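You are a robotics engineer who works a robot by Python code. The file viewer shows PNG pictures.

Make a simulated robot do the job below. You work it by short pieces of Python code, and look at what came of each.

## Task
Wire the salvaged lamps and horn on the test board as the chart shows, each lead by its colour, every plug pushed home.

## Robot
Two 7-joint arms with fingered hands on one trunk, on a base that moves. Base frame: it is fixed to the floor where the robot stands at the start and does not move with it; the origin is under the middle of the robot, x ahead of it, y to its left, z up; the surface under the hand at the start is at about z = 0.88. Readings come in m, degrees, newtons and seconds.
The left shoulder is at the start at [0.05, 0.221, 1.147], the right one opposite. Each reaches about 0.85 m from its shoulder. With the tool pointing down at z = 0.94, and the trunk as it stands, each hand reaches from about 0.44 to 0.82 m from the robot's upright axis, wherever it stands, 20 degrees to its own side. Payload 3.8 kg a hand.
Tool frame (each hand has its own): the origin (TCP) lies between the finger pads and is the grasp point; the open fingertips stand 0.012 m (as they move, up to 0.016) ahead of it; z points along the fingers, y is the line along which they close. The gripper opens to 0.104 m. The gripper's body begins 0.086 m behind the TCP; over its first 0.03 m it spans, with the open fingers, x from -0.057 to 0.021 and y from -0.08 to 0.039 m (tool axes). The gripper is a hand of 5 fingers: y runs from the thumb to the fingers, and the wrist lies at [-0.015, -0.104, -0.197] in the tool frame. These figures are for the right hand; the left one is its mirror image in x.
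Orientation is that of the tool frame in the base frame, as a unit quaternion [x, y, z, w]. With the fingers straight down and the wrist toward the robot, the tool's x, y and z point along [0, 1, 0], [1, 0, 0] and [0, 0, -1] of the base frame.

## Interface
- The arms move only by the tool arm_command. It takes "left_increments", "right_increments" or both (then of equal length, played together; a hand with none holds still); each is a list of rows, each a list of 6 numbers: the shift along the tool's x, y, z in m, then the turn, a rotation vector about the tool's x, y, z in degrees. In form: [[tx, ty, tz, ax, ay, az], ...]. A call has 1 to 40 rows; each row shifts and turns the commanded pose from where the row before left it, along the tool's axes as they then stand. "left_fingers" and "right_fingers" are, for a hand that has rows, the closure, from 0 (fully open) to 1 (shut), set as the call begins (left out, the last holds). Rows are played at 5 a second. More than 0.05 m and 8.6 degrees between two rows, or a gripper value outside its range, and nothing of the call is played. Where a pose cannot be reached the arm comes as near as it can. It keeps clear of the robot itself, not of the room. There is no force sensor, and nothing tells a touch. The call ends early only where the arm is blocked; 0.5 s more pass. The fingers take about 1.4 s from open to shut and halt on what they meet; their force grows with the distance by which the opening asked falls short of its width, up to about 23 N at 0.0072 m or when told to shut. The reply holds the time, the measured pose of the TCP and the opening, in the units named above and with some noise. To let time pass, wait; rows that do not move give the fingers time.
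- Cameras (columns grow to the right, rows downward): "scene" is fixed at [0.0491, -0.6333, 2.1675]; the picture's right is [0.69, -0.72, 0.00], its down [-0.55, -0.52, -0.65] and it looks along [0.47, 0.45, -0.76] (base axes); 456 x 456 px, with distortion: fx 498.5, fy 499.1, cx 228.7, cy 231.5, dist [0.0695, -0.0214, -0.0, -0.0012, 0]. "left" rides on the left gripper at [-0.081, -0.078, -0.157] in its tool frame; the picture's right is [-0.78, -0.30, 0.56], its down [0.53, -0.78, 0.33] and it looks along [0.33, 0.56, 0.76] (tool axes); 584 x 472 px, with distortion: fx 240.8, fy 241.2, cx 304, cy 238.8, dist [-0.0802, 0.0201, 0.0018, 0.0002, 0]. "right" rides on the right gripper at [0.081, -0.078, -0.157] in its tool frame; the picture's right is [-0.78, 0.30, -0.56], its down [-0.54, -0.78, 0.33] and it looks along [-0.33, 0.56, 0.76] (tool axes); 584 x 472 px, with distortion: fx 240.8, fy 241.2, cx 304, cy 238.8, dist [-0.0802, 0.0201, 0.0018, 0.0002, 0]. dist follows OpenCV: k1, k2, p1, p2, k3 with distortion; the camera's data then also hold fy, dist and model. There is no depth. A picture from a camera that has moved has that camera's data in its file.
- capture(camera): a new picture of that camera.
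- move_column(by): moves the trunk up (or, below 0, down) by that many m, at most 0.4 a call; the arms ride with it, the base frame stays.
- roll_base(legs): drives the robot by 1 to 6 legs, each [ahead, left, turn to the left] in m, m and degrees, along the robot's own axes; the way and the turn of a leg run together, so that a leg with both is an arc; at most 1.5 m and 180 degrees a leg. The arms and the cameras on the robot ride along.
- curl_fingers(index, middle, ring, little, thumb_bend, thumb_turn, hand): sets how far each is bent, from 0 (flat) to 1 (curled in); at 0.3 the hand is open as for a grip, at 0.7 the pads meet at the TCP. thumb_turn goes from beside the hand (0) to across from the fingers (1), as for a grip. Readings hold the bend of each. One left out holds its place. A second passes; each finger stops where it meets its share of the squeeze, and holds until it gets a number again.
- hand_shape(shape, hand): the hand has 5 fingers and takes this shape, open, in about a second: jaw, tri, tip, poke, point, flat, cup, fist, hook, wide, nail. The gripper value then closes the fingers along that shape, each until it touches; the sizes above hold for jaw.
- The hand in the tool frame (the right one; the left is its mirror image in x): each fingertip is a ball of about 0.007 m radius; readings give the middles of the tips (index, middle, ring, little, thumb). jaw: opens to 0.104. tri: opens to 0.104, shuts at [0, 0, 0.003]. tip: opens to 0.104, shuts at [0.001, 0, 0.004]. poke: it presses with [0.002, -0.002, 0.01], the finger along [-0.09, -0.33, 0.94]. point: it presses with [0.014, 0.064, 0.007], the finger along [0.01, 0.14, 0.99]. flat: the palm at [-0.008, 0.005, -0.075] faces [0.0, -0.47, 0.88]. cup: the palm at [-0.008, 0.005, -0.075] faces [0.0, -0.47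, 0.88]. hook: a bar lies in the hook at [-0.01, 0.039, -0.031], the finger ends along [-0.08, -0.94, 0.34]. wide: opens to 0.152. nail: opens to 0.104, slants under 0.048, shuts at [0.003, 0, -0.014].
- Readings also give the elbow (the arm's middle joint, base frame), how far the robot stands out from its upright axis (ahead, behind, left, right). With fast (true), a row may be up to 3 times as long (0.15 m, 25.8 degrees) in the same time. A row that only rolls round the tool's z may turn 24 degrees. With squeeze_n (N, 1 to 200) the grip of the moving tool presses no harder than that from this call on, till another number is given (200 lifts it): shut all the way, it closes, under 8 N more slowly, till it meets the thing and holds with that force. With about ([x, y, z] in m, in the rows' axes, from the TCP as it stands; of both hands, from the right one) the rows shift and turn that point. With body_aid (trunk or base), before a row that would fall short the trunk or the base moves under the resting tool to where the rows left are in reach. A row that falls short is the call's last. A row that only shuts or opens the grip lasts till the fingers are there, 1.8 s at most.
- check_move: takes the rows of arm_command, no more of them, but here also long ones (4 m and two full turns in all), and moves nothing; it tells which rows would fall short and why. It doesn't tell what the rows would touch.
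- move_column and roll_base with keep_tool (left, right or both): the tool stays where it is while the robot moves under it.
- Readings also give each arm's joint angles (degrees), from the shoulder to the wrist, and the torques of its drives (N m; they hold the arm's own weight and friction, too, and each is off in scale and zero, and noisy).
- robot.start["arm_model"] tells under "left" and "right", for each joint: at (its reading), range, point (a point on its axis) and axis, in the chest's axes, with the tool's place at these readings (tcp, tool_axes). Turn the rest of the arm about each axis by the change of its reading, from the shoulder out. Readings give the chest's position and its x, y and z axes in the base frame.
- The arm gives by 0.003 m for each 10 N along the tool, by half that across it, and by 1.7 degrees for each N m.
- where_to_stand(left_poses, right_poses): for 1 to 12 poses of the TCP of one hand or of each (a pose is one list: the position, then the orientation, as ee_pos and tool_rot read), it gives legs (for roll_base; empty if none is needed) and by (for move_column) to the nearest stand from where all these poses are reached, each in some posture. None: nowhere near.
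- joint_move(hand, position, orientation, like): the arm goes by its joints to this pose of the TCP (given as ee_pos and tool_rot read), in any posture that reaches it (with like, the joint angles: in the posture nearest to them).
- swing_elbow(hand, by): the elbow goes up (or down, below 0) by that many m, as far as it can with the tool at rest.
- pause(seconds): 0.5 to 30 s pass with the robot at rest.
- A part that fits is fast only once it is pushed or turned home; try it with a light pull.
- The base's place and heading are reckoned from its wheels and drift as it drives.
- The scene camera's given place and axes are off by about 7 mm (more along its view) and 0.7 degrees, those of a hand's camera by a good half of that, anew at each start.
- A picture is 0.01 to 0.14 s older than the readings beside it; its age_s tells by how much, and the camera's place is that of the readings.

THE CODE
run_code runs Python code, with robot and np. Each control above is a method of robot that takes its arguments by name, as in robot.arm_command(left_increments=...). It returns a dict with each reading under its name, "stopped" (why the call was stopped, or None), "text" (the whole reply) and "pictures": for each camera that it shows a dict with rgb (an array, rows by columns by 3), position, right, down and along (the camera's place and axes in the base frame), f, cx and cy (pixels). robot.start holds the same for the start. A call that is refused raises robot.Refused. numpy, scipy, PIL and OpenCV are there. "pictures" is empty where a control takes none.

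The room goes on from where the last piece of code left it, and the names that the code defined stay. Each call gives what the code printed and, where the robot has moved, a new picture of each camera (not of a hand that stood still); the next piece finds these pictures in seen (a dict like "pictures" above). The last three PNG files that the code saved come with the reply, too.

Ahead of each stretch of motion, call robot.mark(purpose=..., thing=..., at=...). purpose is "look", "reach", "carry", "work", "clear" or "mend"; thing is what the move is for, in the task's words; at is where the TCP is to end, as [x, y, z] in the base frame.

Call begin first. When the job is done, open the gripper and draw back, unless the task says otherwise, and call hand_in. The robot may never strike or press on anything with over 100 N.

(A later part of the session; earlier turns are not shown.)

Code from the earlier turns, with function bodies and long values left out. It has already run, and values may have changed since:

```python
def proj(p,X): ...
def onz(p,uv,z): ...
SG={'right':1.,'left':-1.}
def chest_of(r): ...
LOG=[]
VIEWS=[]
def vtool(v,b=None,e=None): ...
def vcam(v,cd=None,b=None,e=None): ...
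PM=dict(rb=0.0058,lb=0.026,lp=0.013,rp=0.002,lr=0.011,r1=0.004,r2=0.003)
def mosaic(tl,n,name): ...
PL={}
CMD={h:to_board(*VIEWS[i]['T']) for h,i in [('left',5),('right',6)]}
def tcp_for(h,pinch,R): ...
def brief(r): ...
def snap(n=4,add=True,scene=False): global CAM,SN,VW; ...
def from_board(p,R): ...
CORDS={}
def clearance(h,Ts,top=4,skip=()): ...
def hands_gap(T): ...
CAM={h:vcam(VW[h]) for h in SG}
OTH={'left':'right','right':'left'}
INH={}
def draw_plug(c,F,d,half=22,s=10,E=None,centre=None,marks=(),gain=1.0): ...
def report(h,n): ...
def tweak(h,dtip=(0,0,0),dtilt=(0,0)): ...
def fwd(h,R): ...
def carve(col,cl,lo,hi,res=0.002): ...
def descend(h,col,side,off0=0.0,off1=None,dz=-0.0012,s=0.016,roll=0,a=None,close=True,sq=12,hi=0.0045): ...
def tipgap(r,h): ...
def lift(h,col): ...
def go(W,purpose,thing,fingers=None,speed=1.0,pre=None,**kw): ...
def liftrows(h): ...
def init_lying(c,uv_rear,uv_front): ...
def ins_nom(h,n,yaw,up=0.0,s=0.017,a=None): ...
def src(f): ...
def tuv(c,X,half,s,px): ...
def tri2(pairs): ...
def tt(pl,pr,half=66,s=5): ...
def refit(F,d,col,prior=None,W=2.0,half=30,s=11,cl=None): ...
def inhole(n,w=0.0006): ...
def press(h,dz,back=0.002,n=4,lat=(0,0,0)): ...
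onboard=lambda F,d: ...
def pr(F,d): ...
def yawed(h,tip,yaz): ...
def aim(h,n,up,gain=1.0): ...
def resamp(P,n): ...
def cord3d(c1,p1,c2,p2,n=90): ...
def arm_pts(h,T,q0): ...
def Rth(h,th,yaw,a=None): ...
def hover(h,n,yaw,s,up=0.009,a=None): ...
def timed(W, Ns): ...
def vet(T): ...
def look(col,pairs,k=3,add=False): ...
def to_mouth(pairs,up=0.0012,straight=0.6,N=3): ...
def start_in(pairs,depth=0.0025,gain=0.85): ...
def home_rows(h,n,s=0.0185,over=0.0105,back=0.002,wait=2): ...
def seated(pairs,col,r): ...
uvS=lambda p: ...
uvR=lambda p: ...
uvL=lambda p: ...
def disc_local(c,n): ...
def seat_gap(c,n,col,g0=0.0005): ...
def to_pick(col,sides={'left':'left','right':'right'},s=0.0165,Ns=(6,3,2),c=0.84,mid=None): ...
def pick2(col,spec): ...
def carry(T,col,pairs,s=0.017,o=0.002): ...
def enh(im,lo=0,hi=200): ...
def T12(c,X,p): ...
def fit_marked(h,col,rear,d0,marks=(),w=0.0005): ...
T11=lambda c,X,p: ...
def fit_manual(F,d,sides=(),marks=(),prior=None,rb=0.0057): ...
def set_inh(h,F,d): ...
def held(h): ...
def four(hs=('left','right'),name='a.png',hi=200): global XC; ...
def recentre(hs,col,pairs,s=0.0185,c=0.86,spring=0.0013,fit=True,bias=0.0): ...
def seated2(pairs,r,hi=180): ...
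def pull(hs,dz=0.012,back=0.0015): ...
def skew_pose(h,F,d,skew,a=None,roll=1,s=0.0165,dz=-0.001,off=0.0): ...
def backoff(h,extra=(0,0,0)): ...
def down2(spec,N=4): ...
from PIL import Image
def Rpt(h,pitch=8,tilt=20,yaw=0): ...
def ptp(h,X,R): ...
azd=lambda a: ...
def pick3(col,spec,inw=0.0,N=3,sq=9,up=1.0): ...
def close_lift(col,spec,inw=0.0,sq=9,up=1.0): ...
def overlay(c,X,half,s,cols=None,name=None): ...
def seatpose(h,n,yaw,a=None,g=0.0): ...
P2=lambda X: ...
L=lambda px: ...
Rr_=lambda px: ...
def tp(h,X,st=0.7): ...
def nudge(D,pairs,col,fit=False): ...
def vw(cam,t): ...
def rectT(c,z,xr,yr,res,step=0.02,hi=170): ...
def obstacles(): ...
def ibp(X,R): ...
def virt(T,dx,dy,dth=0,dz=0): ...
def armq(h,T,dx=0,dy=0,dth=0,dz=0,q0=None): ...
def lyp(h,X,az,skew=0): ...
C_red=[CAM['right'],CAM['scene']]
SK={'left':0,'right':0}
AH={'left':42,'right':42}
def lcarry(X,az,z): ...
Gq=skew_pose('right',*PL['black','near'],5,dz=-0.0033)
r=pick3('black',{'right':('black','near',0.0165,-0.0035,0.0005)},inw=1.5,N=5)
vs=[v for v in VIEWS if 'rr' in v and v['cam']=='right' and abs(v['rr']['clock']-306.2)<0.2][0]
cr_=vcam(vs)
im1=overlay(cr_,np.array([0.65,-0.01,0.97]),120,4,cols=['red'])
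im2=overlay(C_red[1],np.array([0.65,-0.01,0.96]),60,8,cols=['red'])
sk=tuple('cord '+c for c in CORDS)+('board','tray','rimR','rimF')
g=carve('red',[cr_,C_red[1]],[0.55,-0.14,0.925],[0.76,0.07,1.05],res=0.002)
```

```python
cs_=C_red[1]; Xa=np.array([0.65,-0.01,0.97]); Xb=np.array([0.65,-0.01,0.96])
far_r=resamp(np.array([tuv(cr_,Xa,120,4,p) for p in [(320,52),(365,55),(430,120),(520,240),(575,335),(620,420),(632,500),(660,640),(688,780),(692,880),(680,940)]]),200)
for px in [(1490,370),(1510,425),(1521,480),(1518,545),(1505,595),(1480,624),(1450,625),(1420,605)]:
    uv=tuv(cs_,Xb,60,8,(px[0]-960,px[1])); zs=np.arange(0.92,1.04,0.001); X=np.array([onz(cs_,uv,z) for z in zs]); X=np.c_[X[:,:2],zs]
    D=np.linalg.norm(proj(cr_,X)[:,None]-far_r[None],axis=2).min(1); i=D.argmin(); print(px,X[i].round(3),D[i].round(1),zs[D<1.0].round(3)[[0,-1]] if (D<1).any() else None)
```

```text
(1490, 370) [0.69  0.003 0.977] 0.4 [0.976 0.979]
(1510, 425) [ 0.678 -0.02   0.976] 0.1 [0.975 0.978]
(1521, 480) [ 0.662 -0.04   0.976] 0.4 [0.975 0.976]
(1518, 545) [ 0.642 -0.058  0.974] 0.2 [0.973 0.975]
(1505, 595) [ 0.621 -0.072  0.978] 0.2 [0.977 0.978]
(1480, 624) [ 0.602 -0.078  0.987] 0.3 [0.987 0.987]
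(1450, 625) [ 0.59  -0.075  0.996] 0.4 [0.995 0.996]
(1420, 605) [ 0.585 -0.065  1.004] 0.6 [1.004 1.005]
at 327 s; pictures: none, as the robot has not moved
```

```python
snap(add=False,scene=True)
from PIL import Image
Image.fromarray(SN['scene']['rgb'].astype(np.uint8)).resize((1140,1140),Image.LANCZOS).save('s.png')
Image.fromarray(SN['left']['rgb'].astype(np.uint8)).resize((1168,944),Image.LANCZOS).save('l.png')
Image.fromarray(SN['right']['rgb'].astype(np.uint8)).resize((1168,944),Image.LANCZOS).save('r.png')
print(CMD, AH, SK, {k:np.round(v,3).tolist() for k,v in CORDS.items()})
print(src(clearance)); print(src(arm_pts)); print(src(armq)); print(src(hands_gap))
```

```text
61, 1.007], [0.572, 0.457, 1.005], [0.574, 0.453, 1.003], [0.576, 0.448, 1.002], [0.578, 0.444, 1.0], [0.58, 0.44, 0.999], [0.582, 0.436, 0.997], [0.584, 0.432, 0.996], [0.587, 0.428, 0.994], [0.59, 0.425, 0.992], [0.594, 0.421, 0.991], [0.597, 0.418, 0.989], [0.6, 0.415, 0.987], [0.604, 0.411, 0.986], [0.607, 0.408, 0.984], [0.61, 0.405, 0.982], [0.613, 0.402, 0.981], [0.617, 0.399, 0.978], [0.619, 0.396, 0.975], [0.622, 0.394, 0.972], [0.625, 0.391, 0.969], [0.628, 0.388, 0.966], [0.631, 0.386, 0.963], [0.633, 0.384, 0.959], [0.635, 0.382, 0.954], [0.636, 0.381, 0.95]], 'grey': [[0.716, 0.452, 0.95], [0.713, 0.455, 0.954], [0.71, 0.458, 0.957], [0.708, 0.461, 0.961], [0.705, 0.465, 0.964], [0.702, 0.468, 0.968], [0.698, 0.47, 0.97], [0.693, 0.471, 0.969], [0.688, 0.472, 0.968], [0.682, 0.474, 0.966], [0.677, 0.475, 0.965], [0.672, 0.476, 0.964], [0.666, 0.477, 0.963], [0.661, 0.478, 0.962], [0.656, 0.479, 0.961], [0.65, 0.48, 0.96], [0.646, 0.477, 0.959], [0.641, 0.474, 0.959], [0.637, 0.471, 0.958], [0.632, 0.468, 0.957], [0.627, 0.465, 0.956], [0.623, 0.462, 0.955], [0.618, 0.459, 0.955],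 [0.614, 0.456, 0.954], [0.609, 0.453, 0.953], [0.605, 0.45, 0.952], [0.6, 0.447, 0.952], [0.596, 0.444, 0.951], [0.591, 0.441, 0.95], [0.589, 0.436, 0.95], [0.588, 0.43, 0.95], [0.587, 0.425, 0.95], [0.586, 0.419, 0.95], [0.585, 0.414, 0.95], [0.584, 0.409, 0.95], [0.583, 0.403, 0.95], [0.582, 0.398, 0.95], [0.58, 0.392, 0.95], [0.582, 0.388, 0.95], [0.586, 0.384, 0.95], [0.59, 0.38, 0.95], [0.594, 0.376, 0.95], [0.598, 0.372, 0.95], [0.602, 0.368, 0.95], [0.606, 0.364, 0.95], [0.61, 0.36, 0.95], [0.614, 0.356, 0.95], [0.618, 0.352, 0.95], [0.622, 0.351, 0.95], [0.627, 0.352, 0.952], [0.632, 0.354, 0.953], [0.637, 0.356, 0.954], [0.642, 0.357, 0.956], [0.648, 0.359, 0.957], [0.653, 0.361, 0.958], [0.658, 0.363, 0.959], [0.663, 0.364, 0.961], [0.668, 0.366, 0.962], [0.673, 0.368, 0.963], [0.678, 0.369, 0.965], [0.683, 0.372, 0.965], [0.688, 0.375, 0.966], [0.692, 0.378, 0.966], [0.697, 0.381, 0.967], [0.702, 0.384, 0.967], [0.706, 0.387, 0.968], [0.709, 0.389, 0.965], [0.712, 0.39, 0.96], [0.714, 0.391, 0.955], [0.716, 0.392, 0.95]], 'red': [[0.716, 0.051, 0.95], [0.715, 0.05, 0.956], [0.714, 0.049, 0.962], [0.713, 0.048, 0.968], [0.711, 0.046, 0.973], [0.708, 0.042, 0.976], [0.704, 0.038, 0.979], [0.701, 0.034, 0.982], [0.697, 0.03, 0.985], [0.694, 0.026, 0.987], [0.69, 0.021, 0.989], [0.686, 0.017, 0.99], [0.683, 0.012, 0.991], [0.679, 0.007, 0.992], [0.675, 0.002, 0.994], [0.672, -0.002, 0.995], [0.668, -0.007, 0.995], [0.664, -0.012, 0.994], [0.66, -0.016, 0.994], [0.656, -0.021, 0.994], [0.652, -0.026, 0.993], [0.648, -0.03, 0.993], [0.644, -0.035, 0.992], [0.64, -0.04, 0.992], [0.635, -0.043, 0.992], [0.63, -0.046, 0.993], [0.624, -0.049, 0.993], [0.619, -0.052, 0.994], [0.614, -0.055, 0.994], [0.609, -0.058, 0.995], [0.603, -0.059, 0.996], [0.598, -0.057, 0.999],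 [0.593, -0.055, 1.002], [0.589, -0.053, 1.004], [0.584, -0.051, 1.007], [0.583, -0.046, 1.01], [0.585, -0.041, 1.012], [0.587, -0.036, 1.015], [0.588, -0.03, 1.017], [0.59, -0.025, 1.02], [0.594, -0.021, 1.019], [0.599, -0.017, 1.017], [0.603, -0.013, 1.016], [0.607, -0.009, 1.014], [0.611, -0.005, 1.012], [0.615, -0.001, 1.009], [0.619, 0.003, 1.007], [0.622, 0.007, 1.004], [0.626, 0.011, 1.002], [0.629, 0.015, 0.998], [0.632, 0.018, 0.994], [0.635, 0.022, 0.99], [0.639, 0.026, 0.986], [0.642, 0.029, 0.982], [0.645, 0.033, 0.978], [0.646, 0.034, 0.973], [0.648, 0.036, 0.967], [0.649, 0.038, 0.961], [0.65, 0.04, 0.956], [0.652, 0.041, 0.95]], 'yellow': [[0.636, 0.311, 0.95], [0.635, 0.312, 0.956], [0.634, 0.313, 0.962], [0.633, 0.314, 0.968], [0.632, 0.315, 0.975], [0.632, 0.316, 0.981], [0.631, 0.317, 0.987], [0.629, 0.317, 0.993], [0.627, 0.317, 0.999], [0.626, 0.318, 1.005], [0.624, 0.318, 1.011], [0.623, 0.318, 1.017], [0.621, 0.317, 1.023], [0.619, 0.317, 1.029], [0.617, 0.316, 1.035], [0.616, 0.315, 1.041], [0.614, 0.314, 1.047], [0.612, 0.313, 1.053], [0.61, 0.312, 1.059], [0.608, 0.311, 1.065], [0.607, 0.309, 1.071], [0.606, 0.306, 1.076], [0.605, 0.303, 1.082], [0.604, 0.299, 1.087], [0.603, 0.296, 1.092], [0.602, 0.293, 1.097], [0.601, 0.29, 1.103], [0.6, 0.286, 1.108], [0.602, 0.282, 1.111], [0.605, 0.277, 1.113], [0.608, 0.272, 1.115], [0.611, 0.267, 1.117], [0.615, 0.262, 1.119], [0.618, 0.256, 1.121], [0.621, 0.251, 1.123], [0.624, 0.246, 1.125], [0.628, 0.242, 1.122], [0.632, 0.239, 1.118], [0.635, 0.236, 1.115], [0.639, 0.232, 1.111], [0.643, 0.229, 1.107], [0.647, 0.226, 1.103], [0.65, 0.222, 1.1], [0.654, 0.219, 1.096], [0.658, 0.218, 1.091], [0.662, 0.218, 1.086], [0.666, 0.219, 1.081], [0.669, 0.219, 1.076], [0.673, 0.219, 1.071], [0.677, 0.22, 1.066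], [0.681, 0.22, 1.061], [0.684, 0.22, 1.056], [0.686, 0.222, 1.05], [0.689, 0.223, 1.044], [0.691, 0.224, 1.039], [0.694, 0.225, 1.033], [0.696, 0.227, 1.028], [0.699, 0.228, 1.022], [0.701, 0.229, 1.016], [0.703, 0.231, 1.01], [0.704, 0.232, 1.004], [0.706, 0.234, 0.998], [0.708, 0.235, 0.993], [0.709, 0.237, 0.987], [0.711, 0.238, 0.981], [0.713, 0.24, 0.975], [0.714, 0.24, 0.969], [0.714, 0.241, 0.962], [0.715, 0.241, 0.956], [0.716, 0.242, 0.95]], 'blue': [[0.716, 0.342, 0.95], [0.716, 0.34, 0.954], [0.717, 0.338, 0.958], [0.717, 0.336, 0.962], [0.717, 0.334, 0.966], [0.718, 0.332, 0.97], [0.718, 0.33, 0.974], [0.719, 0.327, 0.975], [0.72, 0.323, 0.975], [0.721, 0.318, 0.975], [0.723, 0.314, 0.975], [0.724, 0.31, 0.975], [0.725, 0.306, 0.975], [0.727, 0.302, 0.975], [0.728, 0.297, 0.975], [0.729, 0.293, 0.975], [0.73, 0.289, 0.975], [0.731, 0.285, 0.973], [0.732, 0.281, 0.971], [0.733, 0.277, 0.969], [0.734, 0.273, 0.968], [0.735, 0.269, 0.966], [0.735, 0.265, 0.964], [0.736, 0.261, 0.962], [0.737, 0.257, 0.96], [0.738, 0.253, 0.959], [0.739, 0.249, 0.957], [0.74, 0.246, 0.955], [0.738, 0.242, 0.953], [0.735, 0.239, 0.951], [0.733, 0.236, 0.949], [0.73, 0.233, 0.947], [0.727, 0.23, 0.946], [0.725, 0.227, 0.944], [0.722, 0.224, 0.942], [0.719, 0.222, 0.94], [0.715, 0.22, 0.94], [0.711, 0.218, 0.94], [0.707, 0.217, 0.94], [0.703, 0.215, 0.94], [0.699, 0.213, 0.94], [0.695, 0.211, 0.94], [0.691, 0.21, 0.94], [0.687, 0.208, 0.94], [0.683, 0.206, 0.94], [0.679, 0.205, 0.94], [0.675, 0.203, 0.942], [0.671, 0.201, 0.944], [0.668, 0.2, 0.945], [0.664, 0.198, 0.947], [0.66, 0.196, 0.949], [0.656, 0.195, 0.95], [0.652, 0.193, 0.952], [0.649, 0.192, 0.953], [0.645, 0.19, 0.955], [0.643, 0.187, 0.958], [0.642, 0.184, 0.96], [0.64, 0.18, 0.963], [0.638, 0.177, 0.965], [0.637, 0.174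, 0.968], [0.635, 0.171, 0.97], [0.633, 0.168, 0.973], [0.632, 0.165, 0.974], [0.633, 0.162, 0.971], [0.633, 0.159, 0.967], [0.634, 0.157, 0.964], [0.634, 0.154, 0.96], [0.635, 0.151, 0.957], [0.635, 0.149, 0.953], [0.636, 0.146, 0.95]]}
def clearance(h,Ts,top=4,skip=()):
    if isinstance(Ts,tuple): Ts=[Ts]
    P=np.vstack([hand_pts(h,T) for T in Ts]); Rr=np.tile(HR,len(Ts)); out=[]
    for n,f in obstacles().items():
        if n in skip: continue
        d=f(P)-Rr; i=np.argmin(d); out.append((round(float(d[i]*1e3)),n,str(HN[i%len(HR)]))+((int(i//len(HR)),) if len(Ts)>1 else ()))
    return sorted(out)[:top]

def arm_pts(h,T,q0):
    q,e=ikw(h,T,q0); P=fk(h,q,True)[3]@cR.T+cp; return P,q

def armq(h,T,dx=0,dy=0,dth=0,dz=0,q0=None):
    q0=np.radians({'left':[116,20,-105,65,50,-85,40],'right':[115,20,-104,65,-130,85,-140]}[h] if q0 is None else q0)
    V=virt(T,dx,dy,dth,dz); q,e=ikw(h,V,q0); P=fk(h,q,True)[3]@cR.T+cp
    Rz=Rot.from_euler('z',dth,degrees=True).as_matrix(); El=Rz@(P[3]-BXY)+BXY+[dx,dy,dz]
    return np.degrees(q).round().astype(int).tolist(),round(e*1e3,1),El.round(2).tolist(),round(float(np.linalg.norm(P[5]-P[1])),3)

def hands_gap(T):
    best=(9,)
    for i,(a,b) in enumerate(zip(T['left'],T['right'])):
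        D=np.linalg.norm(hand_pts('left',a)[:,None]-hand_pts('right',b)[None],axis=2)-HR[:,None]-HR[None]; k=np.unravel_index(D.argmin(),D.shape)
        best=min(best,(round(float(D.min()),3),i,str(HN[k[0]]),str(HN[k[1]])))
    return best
at 327 s; pictures: s.png, l.png, r.png
```

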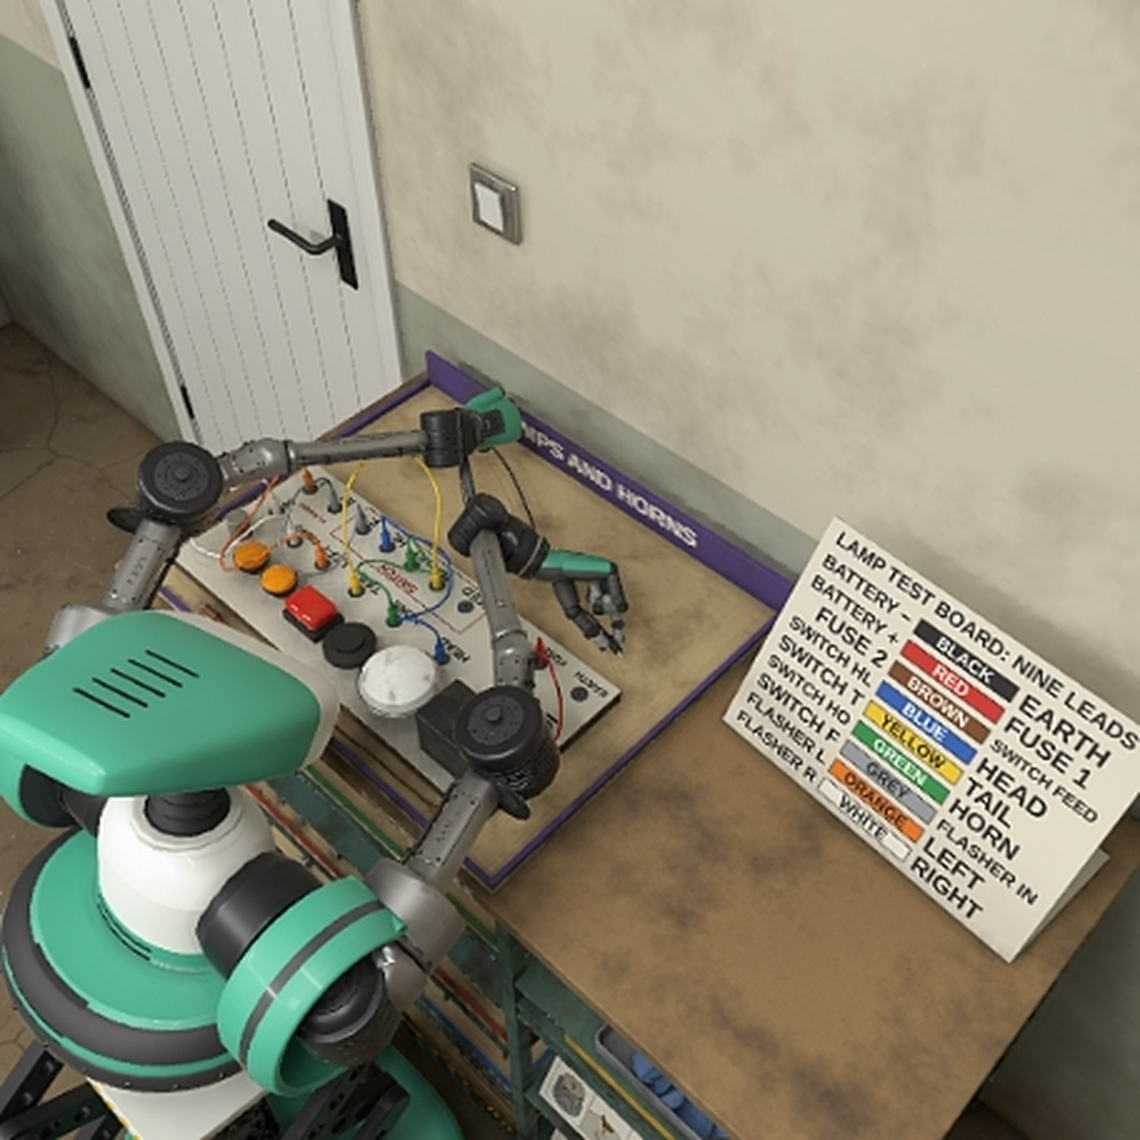

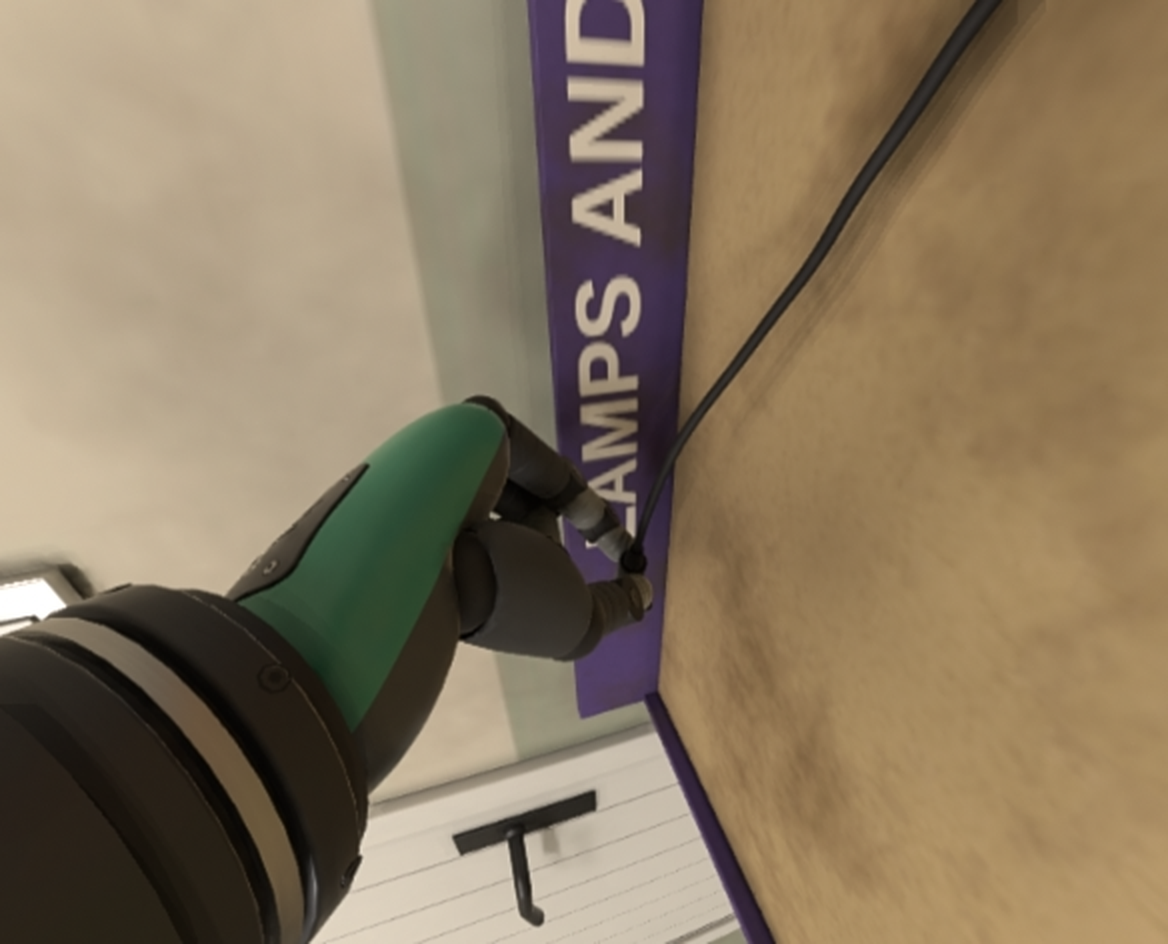

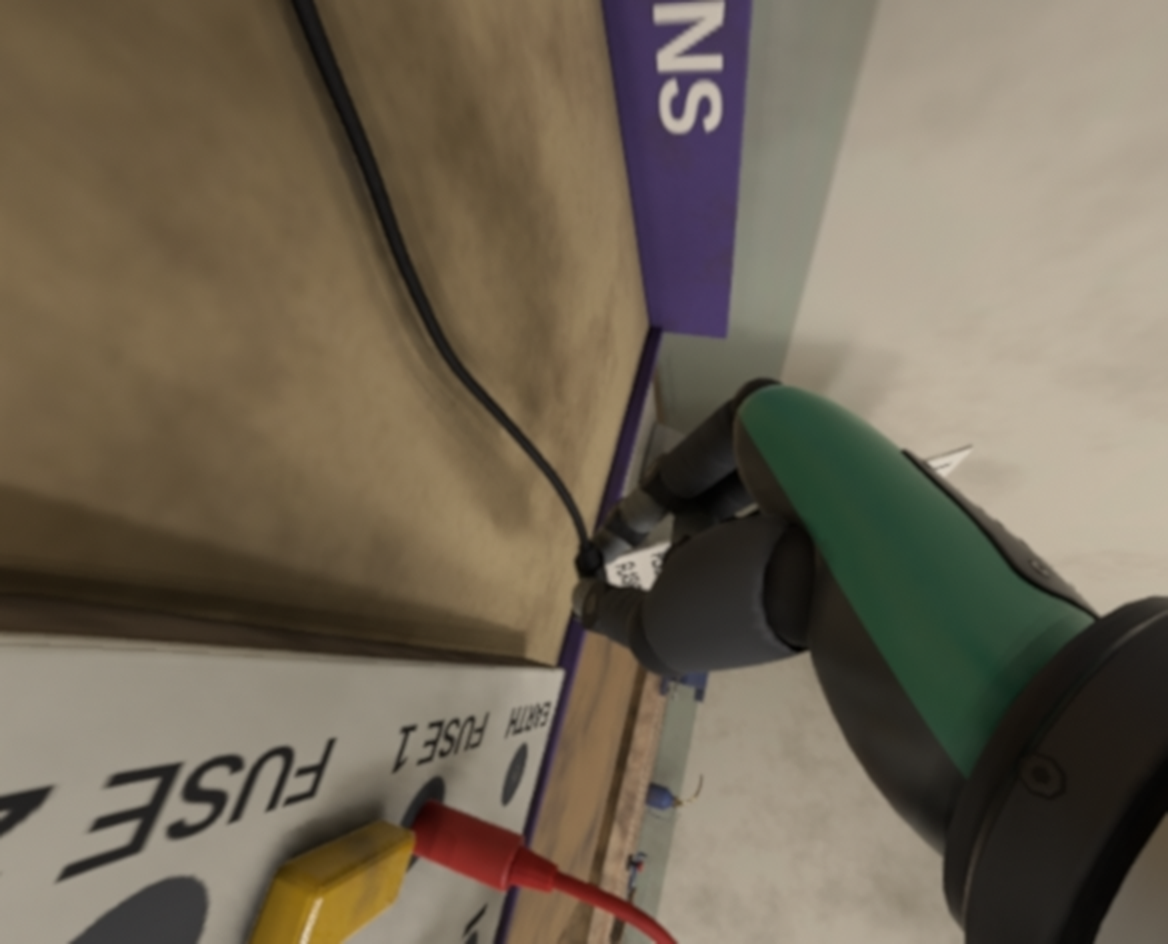

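```python
def poly(P,n=6):
    P=np.array(P,float); return np.vstack([P[i]+(P[i+1]-P[i])*t for i in range(len(P)-1) for t in np.arange(n)/n]+[P[-1]])
CORDS['red']=poly([(0.716,0.051,0.95),(0.711,0.043,0.972),(0.69,0.003,0.976),(0.678,-0.02,0.976),(0.662,-0.04,0.976),(0.642,-0.058,0.976),(0.621,-0.072,0.978),(0.602,-0.078,0.987),(0.585,-0.065,1.004),(0.588,-0.036,1.012),(0.606,-0.011,1.01),(0.626,0.011,1.0),(0.645,0.033,0.978),(0.652,0.041,0.95)])
PAIR={'left':'EARTH','right':'MINUS'}; col='black'
YW={'left':28,'right':5}
W={'left':[tcp_for('left',(0.905,0.32,0.99),Rth('left',33,23)),tcp_for('left',(0.815,0.165,1.045),Rth('left',66,26)),tcp_for('left',(0.728,-0.005,1.025),Rth('left',88,28)),hover('left','EARTH',28,0.018,up=0.012)],
   'right':[tcp_for('right',(0.775,-0.022,0.99),Rth('right',33,-14)),tcp_for('right',(0.705,-0.058,1.04),Rth('right',66,-6)),tcp_for('right',(0.656,-0.024,1.025),Rth('right',88,4)),hover('right','MINUS',5,0.018,up=0.012)]}
T=timed(W,[5,6,7,5])
print(vet(T))
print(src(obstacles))
r=LOG[-1]
for h in SG:
    q=np.radians(r[h+'_joints']) if h+'_joints' in r else None
print([k for k in r.keys()])
```

```text
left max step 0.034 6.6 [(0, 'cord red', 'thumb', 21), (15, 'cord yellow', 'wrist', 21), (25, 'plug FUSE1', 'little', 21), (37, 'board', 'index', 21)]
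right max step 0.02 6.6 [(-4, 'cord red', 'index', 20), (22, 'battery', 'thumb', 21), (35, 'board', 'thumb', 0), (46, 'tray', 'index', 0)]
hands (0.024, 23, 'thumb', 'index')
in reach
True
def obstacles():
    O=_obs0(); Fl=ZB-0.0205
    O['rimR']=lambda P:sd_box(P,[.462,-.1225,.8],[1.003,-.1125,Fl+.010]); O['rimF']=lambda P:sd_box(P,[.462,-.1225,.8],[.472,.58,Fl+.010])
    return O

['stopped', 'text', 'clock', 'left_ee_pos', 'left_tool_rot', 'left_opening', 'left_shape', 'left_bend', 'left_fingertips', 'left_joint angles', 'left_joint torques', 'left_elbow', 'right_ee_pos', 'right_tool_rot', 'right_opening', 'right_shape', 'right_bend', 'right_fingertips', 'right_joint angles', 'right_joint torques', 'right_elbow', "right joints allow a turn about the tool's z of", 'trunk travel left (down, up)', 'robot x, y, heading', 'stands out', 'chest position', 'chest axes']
at 327 s; pictures: scene
```

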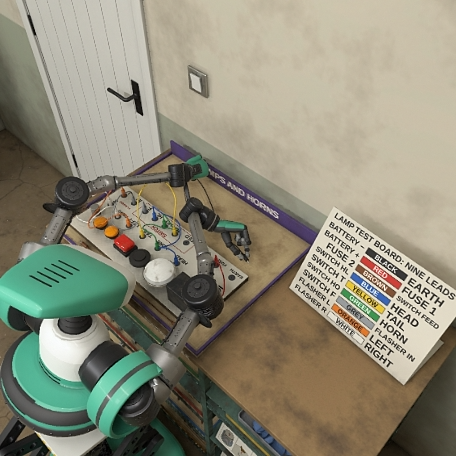

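```python
r=LOG[-1]; cp,cR=chest_of(r)
for h in SG:
    q=np.radians(r[h+'_joint angles']); print(h,np.round(r[h+'_joint angles']),r[h+'_elbow'])
    for i in range(0,len(T[h]),3):
        P,q=arm_pts(h,T[h][i],q); print('  ',i,np.degrees(q).round().astype(int).tolist(),'elb',P[3].round(2),'wr',P[5].round(2))
    P,q=arm_pts(h,T[h][-1],q); print('  end',np.degrees(q).round().astype(int).tolist(),'elb',P[3].round(2),'wr',P[5].round(2))
print({h:[j['range'] for j in robot.start['arm_model'][h]['joints']] if 'joints' in robot.start['arm_model'][h] else list(robot.start['arm_model'][h].keys()) for h in SG})
```

```text
right [ 112.   -8. -100.   50. -132.  110. -133.] [0.5287, -0.096, 1.0868]
   0 [112, -8, -100, 50, -132, 110, -133] elb [ 0.53 -0.1   1.08] wr [0.73 0.16 1.07]
   3 [115, 9, -89, 71, -127, 108, -122] elb [ 0.53 -0.18  1.11] wr [0.71 0.09 1.14]
   6 [114, 25, -78, 89, -120, 103, -115] elb [ 0.52 -0.26  1.11] wr [0.67 0.01 1.2 ]
   9 [110, 41, -67, 105, -112, 96, -112] elb [ 0.48 -0.34  1.09] wr [ 0.62 -0.08  1.23]
   12 [103, 53, -58, 115, -104, 86, -109] elb [ 0.44 -0.39  1.07] wr [ 0.59 -0.14  1.22]
   15 [97, 59, -54, 121, -99, 76, -108] elb [ 0.42 -0.4   1.05] wr [ 0.57 -0.16  1.2 ]
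   18 [90, 65, -52, 125, -95, 63, -109] elb [ 0.39 -0.42  1.03] wr [ 0.56 -0.18  1.17]
   21 [83, 68, -54, 128, -99, 55, -110] elb [ 0.37 -0.43  1.02] wr [ 0.56 -0.18  1.12]
  end [80, 70, -56, 129, -101, 51, -110] elb [ 0.36 -0.43  1.02] wr [ 0.56 -0.18  1.1 ]
left [ 126.   32. -124.   64.   60.  -47.   15.] [0.4951, 0.4092, 1.134]
   0 [126, 32, -125, 65, 59, -47, 15] elb [0.49 0.41 1.13] wr [0.8  0.3  1.08]
   3 [128, 34, -116, 60, 85, -51, 0] elb [0.49 0.42 1.14] wr [0.8  0.32 1.15]
   6 [129, 34, -108, 59, 101, -60, -3] elb [0.48 0.42 1.15] wr [0.79 0.32 1.2 ]
   9 [130, 35, -102, 64, 111, -65, 5] elb [0.48 0.42 1.16] wr [0.77 0.3  1.23]
   12 [129, 37, -98, 73, 118, -61, 16] elb [0.47 0.43 1.15] wr [0.75 0.26 1.23]
   15 [127, 35, -97, 83, 120, -53, 29] elb [0.48 0.42 1.15] wr [0.72 0.19 1.2 ]
   18 [123, 33, -96, 88, 122, -45, 34] elb [0.49 0.41 1.14] wr [0.7  0.16 1.17]
   21 [120, 34, -99, 92, 119, -38, 35] elb [0.49 0.42 1.12] wr [0.7  0.16 1.12]
  end [118, 35, -100, 93, 118, -35, 34] elb [0.49 0.42 1.11] wr [0.7  0.16 1.1 ]
{'right': ['at', 'range', 'point', 'axis', 'slides', 'tcp', 'tool_axes'], 'left': ['at', 'range', 'point', 'axis', 'slides', 'tcp', 'tool_axes']}
at 327 s; pictures: none, as the robot has not moved
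```

```python
INH.pop('left',None); INH.pop('right',None)
r=carry(T,'black',PAIR)
```

```text
left max step 0.034 6.6 [(0, 'cord red', 'thumb', 21), (15, 'cord yellow', 'wrist', 21), (25, 'plug FUSE1', 'little', 21), (37, 'board', 'index', 21)]
right max step 0.02 6.6 [(-4, 'cord red', 'index', 20), (22, 'battery', 'thumb', 21), (35, 'board', 'thumb', 0), (46, 'tray', 'index', 0)]
hands (0.024, 23, 'thumb', 'index')
in reach
t 332.5 stopped None chest [0.2033, 0.0555, 1.0673]
right pos [ 0.6534 -0.0248  0.96  ] err mm [-0.9  0.1  0.7] deg 0.39 open 0.002 q [87, 71, -65, 129, -100, 48, -110] elbow [0.36, -0.43, 1.04] tips [0.0004, 0.0099, 0.0052] [0.0, -0.0108, 0.0045]
left pos [ 0.7208 -0.0135  0.9619] err mm [-0.6  0.4  2.6] deg 0.34 open 0.0032 q [115, 35, -98, 93, 116, -37, 35] elbow [0.49, 0.42, 1.1] tips [-0.001, 0.0112, 0.0051] [0.0009, -0.0093, 0.0028]
{'left': 20.7, 'right': 20.7}
right sockets ['FEED', 'FUSE2', 'HORN'] e [-0.3 -1.4  0.1] [-0.11 -0.05  0.12] rms 0.07 | true-cmd [-0.8 -1.4  0.3] [-0.03  0.24 -0.15]
left sockets ['FUSE1', 'PLUS'] e [-1.  -0.6  1.4] [0.02 0.03 0.01] rms 0.02 | true-cmd [-1.   0.9  3.3] [0.21 0.28 0.15]
left black tip [ 0.7179 -0.0192  0.9244] tilt xy deg [-1.3  0.7] | in hand: s 21.0 y 3.5 n -3.3 piv -0.1 yaw -1.1 | n [32, 36] sd [0.2 0.2 0.3 0.7 0.7] rms 0.84
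    left EARTH tip - hole mm [ 1.2 -0.6 12.3] tilt [-1.3  0.7]
right black tip [ 0.6511 -0.0193  0.9253] tilt xy deg [-1.4  2.4] | in hand: s 17.2 y 1.0 n 2.5 piv 2.5 yaw -0.9 | n [33, 53] sd [0.1 0.2 0.3 0.5 0.4] rms 0.63
    right MINUS tip - hole mm [-0.6 -0.5 13.2] tilt [-1.4  2.4]
at 333 s; pictures: scene, right, left, a.png
```

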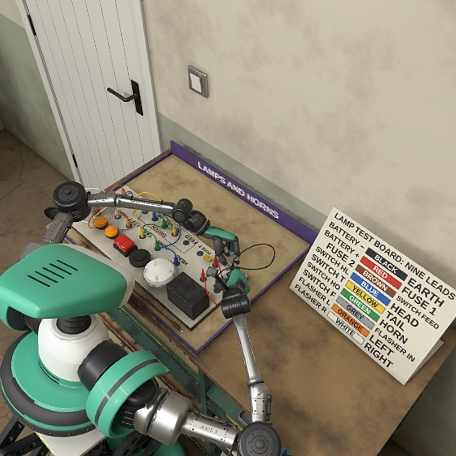

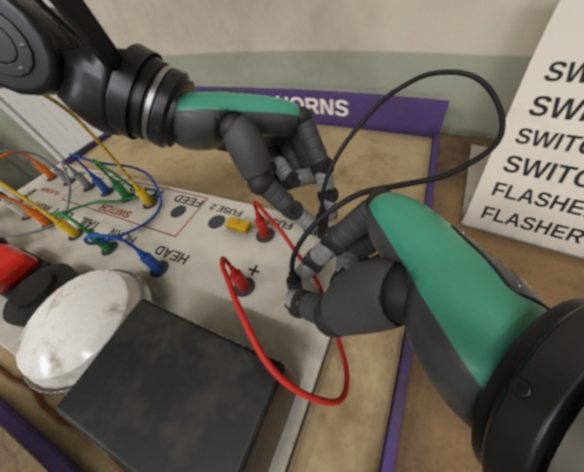

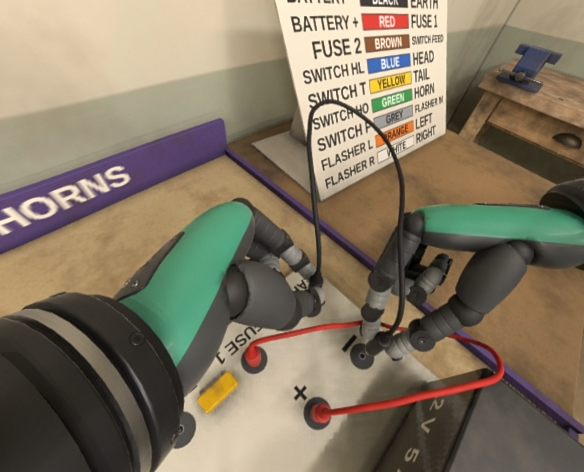

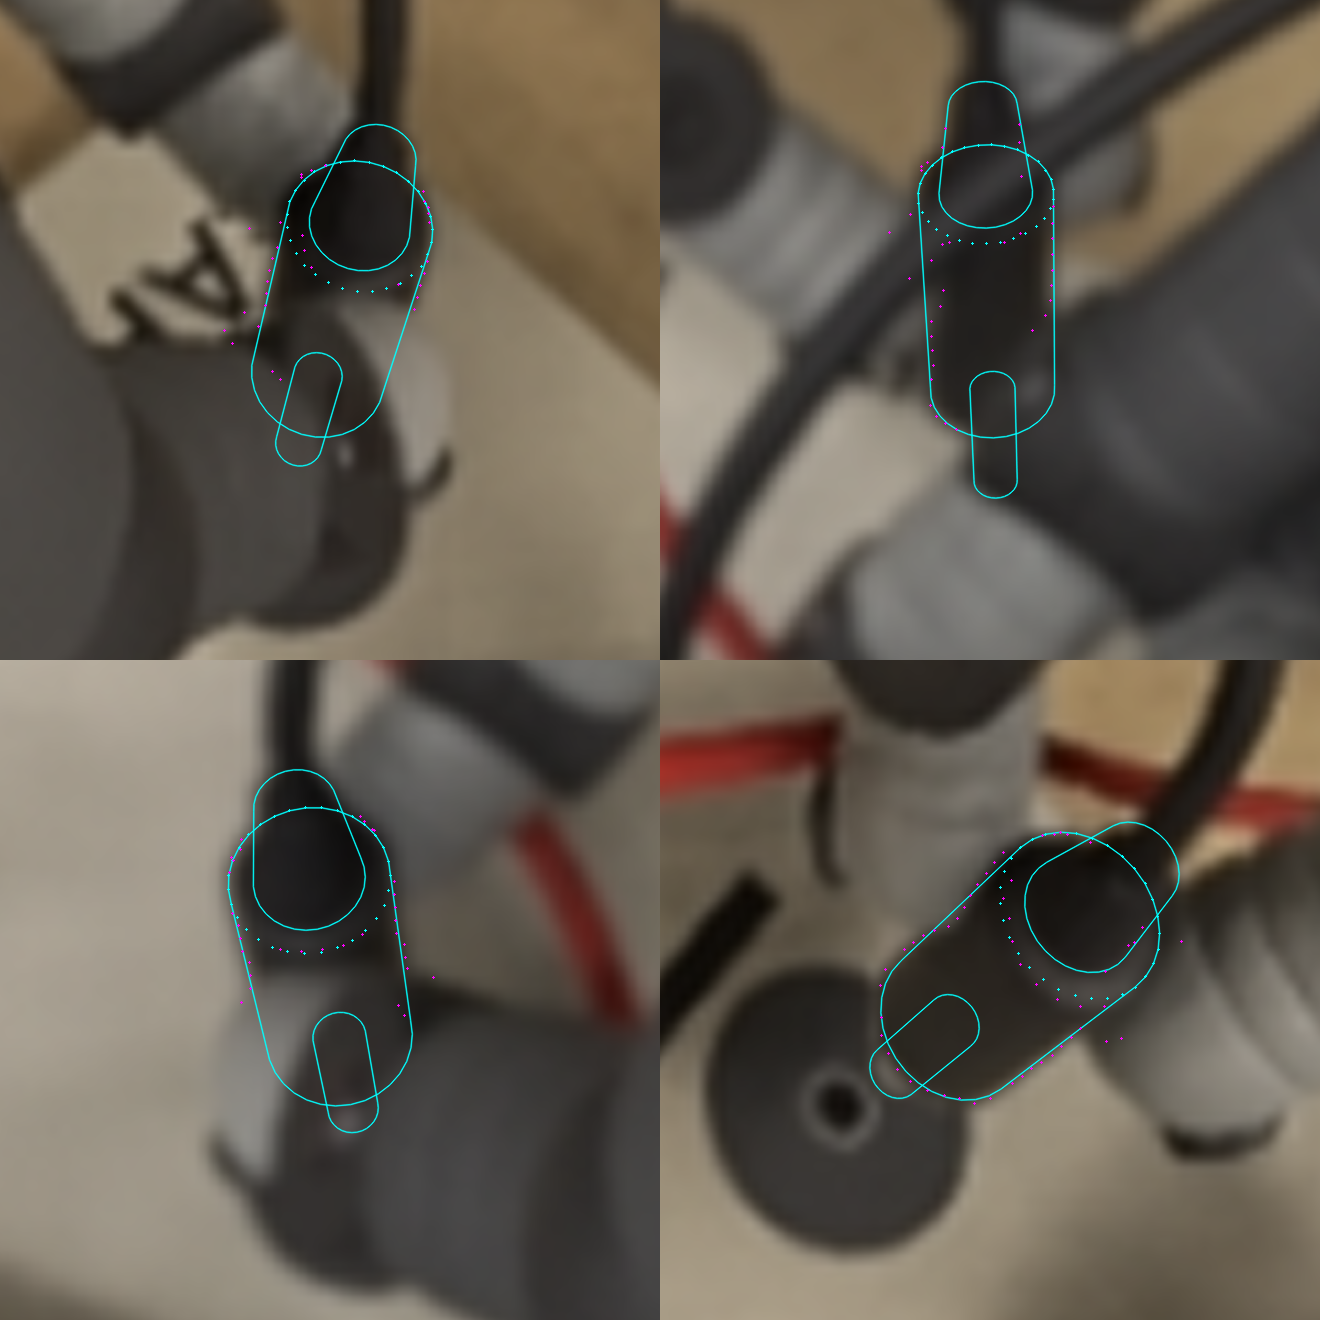

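```python
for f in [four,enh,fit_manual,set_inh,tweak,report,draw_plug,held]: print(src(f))
print(PM)
snap(n=8,add=False)
tl=[]
for h in ('left','right'):
    p,R=vtool(VW[h]); F=p+R@INH[h][0]; d=R@INH[h][1]
    for c in (h,OTH[h]): tl.append(enh(draw_plug(CAM[c],F,d,30,11),hi=110))
mosaic(tl,2,'a.png')
```

```text
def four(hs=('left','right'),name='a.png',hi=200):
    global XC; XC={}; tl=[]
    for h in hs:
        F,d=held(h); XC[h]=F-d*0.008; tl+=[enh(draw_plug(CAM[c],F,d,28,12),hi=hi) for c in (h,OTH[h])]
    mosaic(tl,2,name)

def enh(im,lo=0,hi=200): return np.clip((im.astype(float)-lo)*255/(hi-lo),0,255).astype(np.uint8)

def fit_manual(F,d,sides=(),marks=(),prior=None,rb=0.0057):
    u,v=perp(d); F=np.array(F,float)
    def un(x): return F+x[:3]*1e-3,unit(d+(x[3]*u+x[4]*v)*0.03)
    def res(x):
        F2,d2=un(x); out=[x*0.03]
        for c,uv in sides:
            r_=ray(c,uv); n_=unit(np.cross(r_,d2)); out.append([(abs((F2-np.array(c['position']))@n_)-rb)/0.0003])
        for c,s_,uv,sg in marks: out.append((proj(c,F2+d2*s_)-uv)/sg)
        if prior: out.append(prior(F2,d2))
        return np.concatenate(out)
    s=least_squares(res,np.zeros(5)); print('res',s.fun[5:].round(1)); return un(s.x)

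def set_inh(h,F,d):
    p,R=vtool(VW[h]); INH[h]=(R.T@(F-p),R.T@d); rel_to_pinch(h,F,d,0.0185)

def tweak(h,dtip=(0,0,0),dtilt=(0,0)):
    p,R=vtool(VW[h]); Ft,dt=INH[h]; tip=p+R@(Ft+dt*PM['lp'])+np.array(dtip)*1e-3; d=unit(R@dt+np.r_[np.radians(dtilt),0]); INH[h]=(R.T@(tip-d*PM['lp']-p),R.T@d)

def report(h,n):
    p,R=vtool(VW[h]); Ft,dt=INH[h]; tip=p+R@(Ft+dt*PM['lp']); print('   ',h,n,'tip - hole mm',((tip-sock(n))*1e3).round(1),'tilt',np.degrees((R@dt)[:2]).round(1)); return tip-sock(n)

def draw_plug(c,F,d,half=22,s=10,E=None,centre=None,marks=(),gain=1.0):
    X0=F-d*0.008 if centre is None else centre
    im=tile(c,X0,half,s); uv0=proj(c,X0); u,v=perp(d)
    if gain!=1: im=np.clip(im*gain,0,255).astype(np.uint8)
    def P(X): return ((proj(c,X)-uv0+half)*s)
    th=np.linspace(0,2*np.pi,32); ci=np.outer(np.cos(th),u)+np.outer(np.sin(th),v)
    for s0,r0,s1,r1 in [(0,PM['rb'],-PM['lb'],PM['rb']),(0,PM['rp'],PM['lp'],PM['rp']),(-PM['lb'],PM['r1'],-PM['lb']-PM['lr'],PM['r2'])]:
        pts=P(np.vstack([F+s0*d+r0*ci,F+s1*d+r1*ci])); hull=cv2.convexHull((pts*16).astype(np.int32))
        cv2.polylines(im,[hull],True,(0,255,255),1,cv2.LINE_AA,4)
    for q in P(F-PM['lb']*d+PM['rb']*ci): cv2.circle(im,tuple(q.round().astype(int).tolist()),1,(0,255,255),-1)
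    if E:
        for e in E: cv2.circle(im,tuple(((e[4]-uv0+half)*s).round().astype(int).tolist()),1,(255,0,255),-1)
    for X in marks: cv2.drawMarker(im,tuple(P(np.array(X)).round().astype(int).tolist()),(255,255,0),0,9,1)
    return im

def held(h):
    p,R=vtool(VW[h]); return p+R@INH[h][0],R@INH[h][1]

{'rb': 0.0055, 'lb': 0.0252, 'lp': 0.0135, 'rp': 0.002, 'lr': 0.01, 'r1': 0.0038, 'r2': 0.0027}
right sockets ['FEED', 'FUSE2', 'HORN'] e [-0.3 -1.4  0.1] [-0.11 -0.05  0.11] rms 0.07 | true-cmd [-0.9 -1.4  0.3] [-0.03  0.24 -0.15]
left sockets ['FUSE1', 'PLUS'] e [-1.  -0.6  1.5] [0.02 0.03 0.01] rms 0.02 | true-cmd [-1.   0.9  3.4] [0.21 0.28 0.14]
at 333 s; pictures: a.png
```

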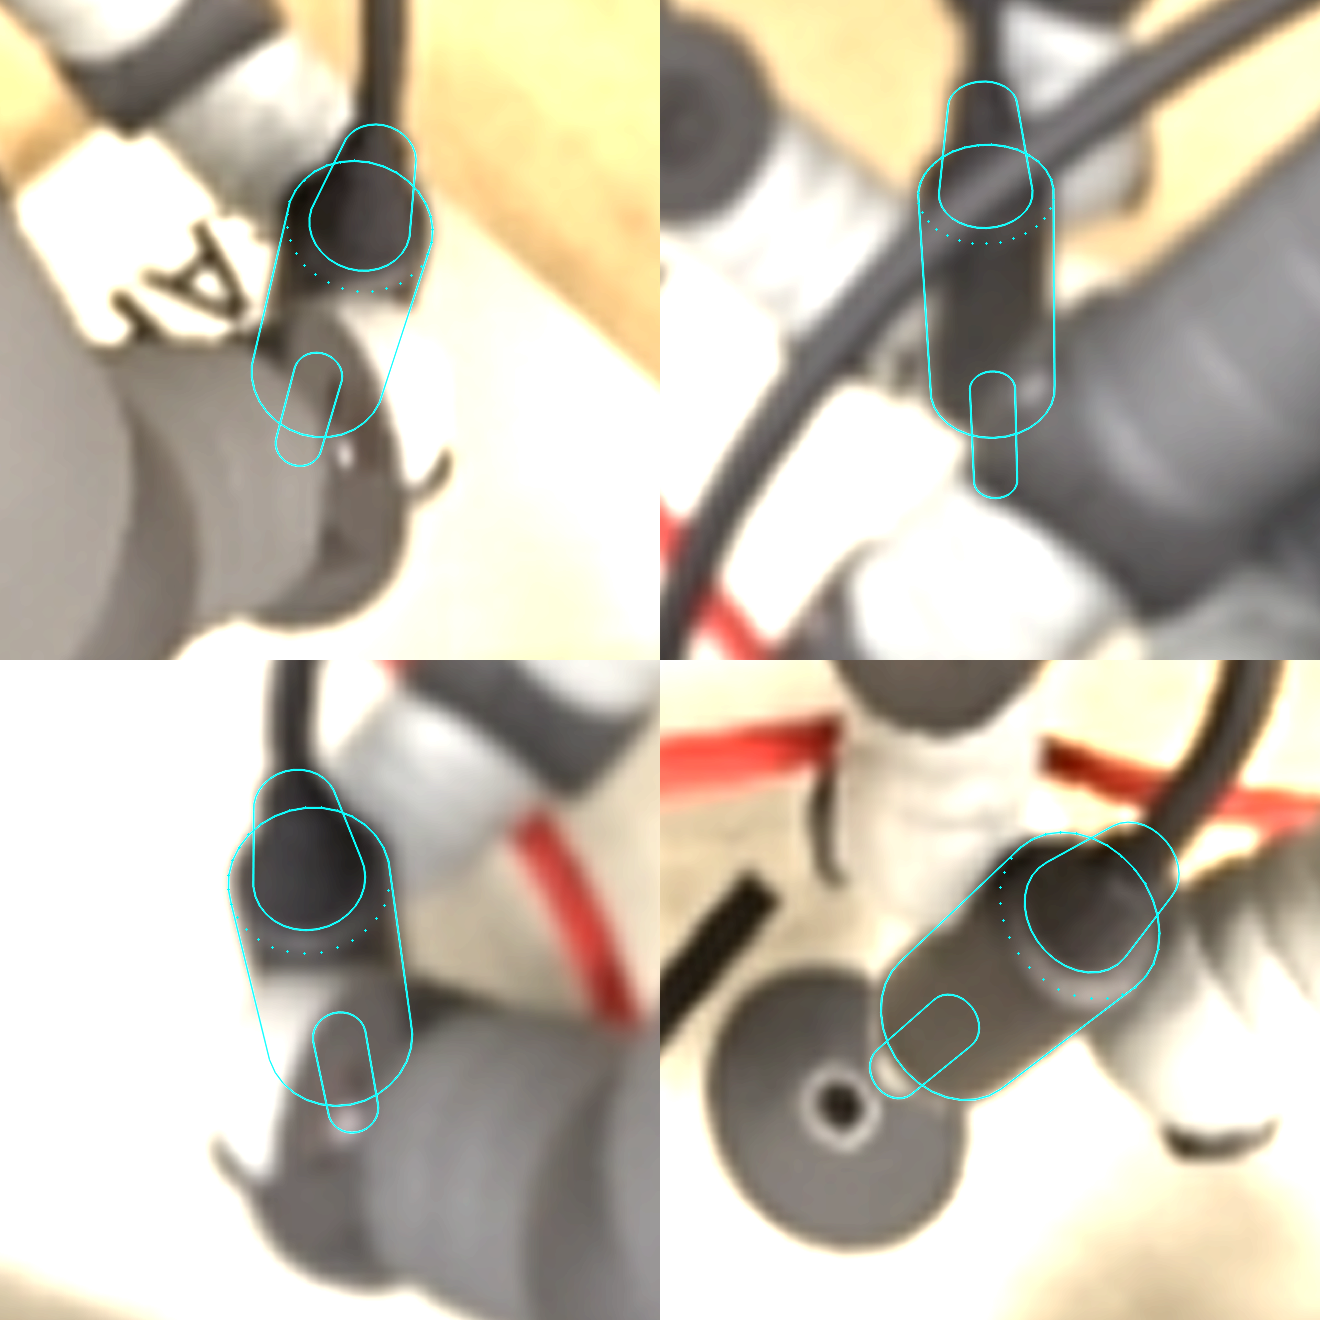

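```python
robot.mark(purpose='work',thing='black plug into MINUS',at=[float(x) for x in from_board(*seatpose('right','MINUS',5))[0]])
r=to_mouth({'right':'MINUS'})
E=look('black',PAIR)
tl=[]
for h in ('left','right'):
    F,d=held(h)
    for c in (h,OTH[h]): tl.append(enh(draw_plug(CAM[c],F,d,30,11),hi=150))
mosaic(tl,2,'a.png')
```

```text
right sockets ['HL', 'FEED', 'FUSE2', 'HORN'] e [-0.1 -0.9  0.9] [ 0.03 -0.13  0.16] rms 0.06 | true-cmd [-0.5 -2.7 -0. ] [-0.02  0.11 -0.11]
left sockets ['FUSE1', 'PLUS'] e [-1.2 -0.5  1.4] [0.02 0.03 0.01] rms 0.02 | true-cmd [-1.1  0.9  3.7] [0.21 0.28 0.15]
left black tip [ 0.7182 -0.0181  0.9251] tilt xy deg [-0.6  2.7] | in hand: s 20.7 y 3.5 n -3.3 piv 2.1 yaw -1.4 | n [31, 44] sd [0.3 0.2 0.3 0.5 0.8] rms 0.79
    left EARTH tip - hole mm [ 1.6  0.5 13. ] tilt [-0.6  2.7]
right black tip [ 0.6518 -0.0206  0.9131] tilt xy deg [-0.5  0.9] | in hand: s 17.0 y 0.9 n 2.5 piv 2.4 yaw -1.0 | n [29, 48] sd [0.2 0.3 0.3 0.7 0.6] rms 0.66
    right MINUS tip - hole mm [ 0.1 -1.8  1.1] tilt [-0.5  0.9]
at 334 s; pictures: scene, right, a.png
```

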